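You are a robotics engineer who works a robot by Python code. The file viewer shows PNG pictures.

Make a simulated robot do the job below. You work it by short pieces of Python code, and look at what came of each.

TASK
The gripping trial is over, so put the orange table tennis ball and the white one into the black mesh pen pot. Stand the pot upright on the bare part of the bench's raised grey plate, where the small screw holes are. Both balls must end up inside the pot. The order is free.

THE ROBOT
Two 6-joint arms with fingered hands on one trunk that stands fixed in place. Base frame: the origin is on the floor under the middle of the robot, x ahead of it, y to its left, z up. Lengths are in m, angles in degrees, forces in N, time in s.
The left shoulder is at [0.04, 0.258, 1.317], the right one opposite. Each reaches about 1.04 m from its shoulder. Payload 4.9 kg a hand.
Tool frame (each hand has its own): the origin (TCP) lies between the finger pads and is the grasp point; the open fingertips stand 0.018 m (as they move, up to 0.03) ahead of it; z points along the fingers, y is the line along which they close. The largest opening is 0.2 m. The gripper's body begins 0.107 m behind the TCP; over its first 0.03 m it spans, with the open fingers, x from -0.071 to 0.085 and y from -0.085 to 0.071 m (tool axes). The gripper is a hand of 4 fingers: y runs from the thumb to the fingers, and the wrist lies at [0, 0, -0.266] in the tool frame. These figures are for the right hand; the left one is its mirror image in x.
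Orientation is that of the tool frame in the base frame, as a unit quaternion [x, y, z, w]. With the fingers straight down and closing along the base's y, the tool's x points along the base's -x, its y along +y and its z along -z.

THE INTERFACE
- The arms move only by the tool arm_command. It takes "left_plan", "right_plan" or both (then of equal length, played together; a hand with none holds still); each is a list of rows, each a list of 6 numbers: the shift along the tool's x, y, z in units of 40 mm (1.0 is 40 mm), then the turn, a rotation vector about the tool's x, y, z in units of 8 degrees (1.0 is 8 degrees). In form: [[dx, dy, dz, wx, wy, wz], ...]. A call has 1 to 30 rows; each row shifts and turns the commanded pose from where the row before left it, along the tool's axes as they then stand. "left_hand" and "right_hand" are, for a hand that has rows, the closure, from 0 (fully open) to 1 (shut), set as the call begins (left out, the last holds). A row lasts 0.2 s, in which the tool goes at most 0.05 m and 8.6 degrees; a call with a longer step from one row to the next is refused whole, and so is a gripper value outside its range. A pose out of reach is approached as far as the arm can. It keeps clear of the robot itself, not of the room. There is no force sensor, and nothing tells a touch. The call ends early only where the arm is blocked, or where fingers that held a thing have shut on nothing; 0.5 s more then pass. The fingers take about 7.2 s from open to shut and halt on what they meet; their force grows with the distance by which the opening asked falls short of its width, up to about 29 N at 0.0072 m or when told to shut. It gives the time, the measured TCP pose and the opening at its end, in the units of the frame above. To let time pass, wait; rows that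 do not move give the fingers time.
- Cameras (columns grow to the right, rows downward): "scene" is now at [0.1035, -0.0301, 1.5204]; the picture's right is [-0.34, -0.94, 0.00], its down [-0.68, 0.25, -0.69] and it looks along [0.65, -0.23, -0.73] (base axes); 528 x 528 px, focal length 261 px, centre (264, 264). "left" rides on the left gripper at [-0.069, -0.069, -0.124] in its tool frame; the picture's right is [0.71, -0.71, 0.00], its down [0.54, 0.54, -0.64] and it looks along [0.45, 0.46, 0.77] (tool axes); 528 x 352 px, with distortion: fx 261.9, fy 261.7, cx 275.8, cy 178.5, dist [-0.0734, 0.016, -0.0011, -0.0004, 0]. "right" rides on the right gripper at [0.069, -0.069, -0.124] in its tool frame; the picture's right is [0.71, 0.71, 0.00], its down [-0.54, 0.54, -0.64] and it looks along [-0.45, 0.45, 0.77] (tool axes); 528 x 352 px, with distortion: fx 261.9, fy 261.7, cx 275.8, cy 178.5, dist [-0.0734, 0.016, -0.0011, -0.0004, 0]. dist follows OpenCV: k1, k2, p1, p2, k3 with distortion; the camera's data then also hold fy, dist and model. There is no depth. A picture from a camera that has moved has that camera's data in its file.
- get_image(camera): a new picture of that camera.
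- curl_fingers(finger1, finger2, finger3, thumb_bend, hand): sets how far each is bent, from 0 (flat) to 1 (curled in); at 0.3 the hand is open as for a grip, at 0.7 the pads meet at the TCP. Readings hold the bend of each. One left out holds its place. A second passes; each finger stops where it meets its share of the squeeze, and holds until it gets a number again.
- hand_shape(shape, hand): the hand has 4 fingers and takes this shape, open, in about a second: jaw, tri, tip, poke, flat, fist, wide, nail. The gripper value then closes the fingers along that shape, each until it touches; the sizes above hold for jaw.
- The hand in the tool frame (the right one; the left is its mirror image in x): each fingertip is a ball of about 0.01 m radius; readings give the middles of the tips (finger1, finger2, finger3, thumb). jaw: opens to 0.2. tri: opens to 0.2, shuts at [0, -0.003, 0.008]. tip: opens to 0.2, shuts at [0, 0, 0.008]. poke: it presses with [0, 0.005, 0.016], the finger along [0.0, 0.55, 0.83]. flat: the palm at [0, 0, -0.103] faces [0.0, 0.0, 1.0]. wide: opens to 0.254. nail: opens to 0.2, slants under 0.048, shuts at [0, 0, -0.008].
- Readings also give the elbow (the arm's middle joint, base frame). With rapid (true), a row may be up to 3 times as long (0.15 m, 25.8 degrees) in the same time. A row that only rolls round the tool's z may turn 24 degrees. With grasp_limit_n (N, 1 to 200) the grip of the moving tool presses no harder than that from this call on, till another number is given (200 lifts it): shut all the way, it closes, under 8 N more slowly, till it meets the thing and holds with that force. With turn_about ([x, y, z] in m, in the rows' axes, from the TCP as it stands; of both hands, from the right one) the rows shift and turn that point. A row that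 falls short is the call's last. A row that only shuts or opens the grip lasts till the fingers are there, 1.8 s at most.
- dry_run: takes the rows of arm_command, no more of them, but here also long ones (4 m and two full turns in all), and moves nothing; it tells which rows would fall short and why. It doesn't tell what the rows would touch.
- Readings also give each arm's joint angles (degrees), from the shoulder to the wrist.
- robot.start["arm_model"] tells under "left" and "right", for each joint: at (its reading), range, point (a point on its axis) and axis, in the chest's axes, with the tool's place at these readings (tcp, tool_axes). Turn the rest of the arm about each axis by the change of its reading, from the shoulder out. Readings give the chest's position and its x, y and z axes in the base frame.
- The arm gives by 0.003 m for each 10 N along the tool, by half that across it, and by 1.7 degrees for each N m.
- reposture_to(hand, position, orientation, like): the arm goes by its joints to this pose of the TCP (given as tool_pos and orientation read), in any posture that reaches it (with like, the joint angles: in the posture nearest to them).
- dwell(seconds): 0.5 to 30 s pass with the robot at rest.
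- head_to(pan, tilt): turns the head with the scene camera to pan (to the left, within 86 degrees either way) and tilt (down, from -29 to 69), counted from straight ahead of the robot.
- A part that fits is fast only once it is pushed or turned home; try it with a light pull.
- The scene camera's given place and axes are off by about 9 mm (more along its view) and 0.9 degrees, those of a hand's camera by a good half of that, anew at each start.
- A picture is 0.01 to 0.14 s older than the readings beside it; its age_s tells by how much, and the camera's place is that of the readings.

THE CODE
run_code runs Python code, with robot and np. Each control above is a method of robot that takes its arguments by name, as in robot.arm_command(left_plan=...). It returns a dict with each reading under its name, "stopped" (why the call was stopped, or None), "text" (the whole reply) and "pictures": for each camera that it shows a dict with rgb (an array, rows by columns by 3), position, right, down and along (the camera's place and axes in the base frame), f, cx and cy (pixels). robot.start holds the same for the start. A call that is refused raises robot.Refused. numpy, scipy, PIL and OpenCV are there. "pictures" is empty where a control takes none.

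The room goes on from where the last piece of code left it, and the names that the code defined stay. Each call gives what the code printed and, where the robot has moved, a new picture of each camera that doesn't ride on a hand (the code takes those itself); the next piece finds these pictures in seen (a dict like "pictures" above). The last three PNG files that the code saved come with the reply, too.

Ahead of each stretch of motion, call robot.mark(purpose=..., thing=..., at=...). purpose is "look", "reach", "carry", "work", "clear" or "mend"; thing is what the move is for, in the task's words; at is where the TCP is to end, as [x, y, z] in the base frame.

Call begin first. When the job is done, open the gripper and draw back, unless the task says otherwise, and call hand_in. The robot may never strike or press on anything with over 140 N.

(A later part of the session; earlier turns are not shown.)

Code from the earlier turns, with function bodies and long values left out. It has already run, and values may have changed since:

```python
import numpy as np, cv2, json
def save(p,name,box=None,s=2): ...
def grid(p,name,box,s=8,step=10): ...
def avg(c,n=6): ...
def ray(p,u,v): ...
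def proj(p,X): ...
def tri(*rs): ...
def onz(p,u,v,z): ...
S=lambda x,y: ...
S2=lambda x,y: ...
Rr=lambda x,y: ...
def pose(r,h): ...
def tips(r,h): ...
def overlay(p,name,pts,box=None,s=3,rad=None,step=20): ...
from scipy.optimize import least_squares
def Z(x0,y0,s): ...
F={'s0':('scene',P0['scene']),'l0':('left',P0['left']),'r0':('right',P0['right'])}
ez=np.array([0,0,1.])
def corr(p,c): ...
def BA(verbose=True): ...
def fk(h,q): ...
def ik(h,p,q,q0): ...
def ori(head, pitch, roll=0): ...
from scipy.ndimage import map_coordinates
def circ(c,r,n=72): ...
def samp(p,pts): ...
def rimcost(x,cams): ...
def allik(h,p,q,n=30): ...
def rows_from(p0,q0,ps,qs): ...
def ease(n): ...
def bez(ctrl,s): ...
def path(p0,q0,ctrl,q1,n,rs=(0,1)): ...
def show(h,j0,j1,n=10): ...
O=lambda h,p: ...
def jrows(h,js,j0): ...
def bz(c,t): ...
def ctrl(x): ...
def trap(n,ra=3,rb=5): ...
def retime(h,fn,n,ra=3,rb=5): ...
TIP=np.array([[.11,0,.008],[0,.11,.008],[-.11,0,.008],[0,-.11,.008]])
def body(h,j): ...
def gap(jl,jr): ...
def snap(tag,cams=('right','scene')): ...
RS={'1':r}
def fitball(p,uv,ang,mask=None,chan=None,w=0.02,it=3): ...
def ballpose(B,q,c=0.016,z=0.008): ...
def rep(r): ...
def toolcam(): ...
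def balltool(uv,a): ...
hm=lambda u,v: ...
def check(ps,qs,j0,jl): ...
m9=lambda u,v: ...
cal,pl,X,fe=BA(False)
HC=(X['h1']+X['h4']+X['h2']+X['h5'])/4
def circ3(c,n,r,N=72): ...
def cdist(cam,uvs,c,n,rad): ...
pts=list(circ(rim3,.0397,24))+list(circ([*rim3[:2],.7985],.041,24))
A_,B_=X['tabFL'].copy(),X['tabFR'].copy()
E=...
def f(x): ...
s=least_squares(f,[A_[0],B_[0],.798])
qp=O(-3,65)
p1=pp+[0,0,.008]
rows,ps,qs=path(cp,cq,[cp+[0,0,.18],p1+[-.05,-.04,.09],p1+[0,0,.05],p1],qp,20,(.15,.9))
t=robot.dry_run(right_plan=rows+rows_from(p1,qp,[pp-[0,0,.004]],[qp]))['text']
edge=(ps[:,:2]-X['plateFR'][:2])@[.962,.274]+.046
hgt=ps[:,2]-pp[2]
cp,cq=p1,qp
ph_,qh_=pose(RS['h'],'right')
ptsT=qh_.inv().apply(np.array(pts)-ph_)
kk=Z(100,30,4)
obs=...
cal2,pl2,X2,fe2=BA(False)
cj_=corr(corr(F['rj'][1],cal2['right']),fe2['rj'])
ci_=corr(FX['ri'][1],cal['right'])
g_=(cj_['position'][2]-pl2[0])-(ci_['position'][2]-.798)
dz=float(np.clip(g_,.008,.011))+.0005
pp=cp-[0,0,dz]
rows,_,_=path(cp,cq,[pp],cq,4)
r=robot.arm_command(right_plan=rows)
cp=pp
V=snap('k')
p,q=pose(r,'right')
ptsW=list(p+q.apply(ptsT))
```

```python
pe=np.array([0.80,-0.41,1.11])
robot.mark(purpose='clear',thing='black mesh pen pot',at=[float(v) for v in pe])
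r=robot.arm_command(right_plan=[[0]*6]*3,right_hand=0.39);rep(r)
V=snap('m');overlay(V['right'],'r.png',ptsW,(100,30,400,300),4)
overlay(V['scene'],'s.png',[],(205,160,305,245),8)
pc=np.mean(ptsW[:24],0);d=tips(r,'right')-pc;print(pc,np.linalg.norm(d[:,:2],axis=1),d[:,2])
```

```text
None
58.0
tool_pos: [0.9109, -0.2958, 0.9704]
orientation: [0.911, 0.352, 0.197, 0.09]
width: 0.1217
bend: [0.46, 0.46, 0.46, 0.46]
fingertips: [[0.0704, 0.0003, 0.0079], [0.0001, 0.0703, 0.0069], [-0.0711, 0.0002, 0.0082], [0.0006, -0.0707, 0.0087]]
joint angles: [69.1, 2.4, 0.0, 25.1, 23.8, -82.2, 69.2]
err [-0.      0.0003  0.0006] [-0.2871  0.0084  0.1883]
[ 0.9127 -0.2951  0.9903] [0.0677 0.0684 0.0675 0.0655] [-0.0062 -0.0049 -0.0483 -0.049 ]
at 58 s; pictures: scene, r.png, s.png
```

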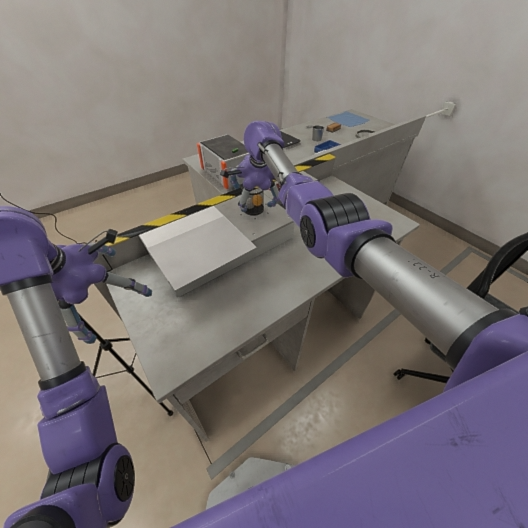

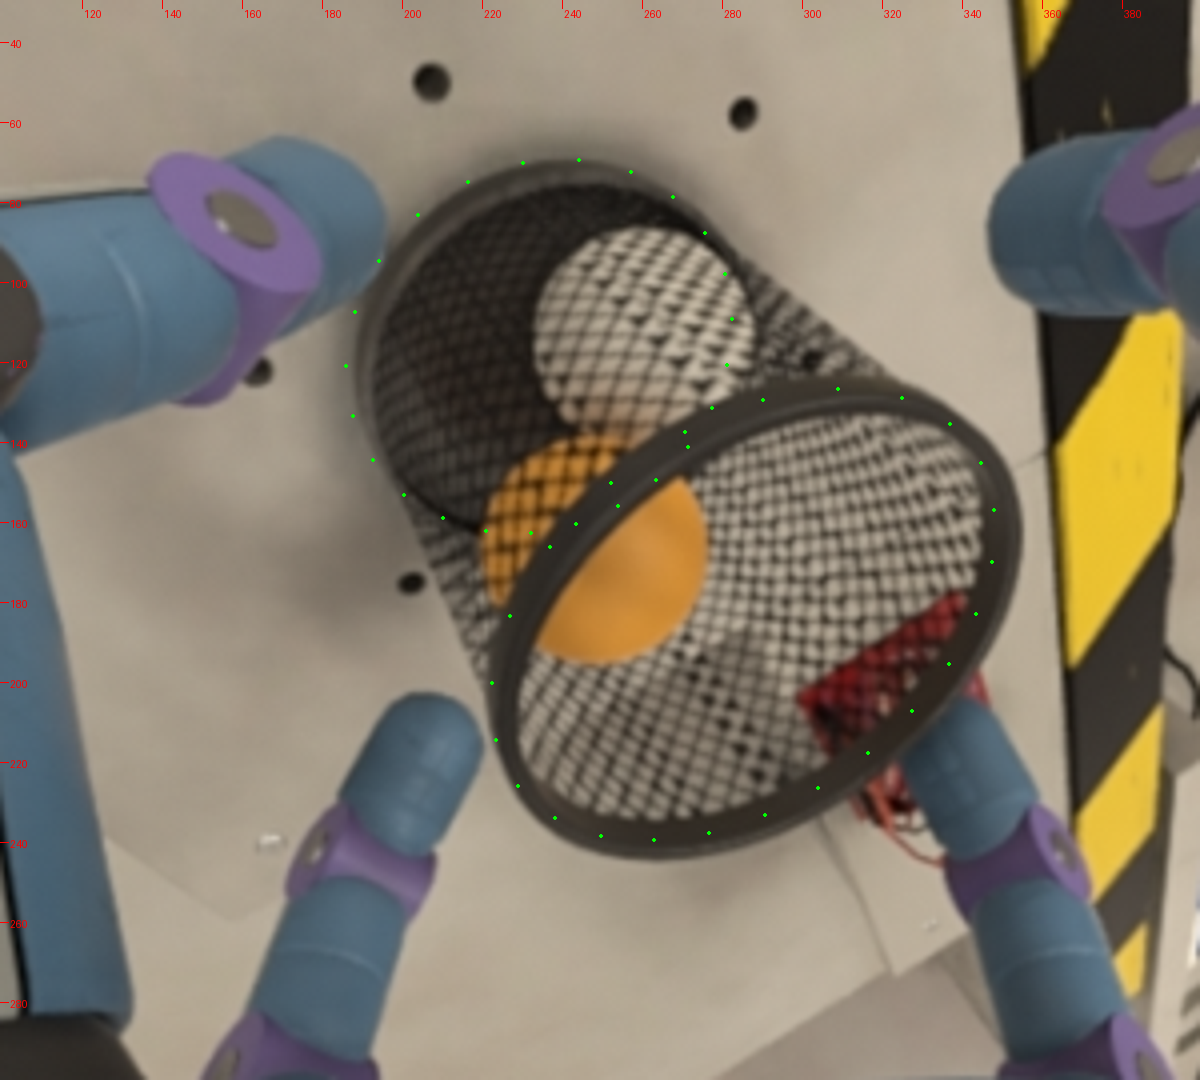

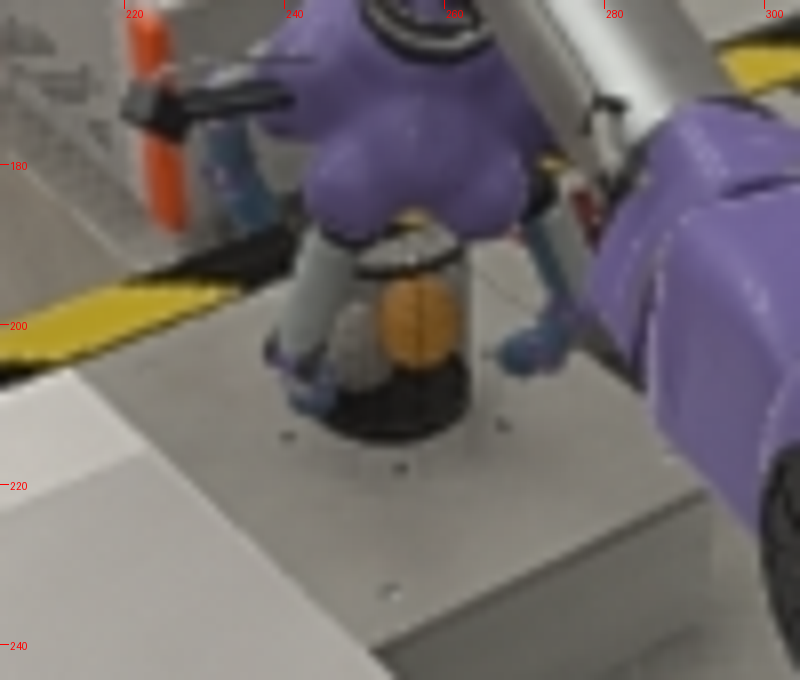

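```python
pe=np.array([0.74,-0.39,1.08]);qe=O(-10,60)
rows,ps,qs=path(cp,cq,[cp+[-.035,0,.10],cp+[-.08,-.01,.115],pe],qe,14,(.3,1))
def potgap(x):
    d=x-pc;return np.hypot(max(np.linalg.norm(d[:2])-.042,0),max(d[2]-.003,0))-.01
cl=min(potgap(x) for p,q in zip(ps,qs) for s_ in(.07/.11,.8,1) for x in p+q.apply(TIP*[s_,s_,1]));print(cl)
t=robot.dry_run(right_plan=rows)['text'];print(t)
assert cl>.012 and check(ps,qs,r['right_joint angles'],r['left_joint angles']) and 'every row' in t
robot.mark(purpose='clear',thing='black mesh pen pot',at=[float(v) for v in pe])
r=robot.arm_command(right_plan=rows,right_hand=0);cp,cq=pe,qe;rep(r)
V=snap('n');overlay(V['scene'],'s.png',[],(130,140,330,300),6)
```

```text
max step 0.02815856231919048 1.3613722352307724
0.012027080478983305
every row is in reach
right fingertips at the last pose, as now bent (base frame): [[0.795, -0.349, 1.098], [0.778, -0.447, 1.098], [0.693, -0.432, 1.048], [0.71, -0.334, 1.048]]
ik err 2.7504517401073857e-11 gap 0.2916876465969156 end [  40.1   16.5    0.    92.8   58.3 -129.5  100. ]
None
61.1
tool_pos: [0.7412, -0.3914, 1.0806]
orientation: [0.921, 0.291, 0.229, 0.121]
width: 0.1977
bend: [0.3, 0.3, 0.3, 0.28]
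fingertips: [[0.1102, 0.0008, 0.0077], [0.0008, 0.109, 0.0078], [-0.1094, -0.0003, 0.0079], [-0.0002, -0.1086, 0.008]]
joint angles: [40.0, 16.3, 0.0, 92.8, 57.9, -129.4, 99.7]
err [ 0.0012 -0.0014  0.0006] [-0.1937  0.0127  0.0173]
at 61 s; pictures: scene, s.png
```

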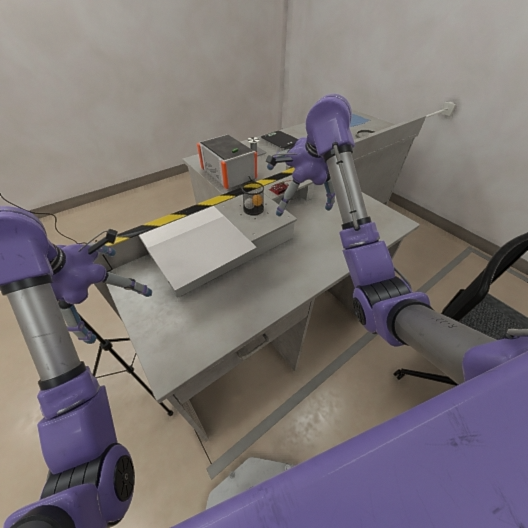

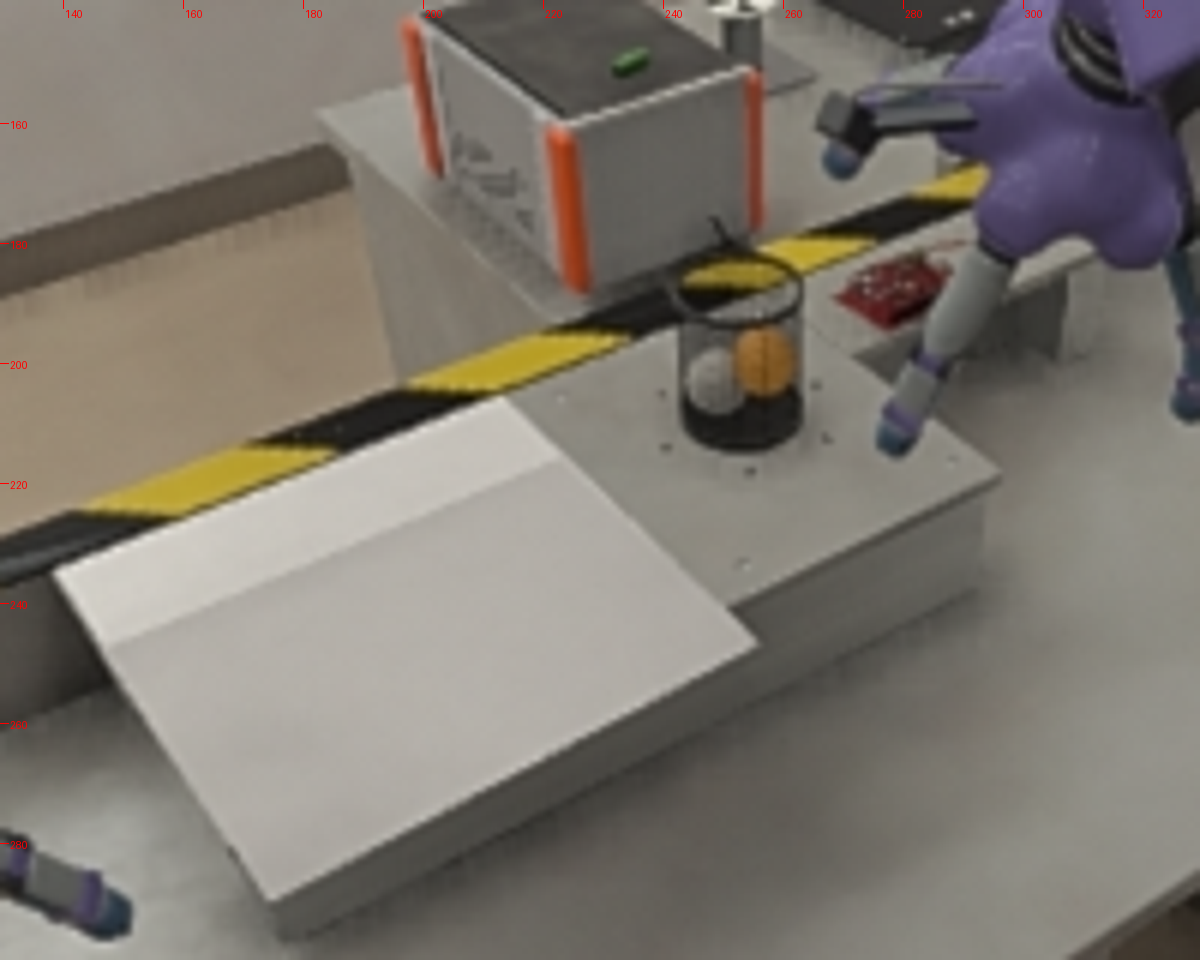

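Request:
hand_in()

```text
Handed in.
```

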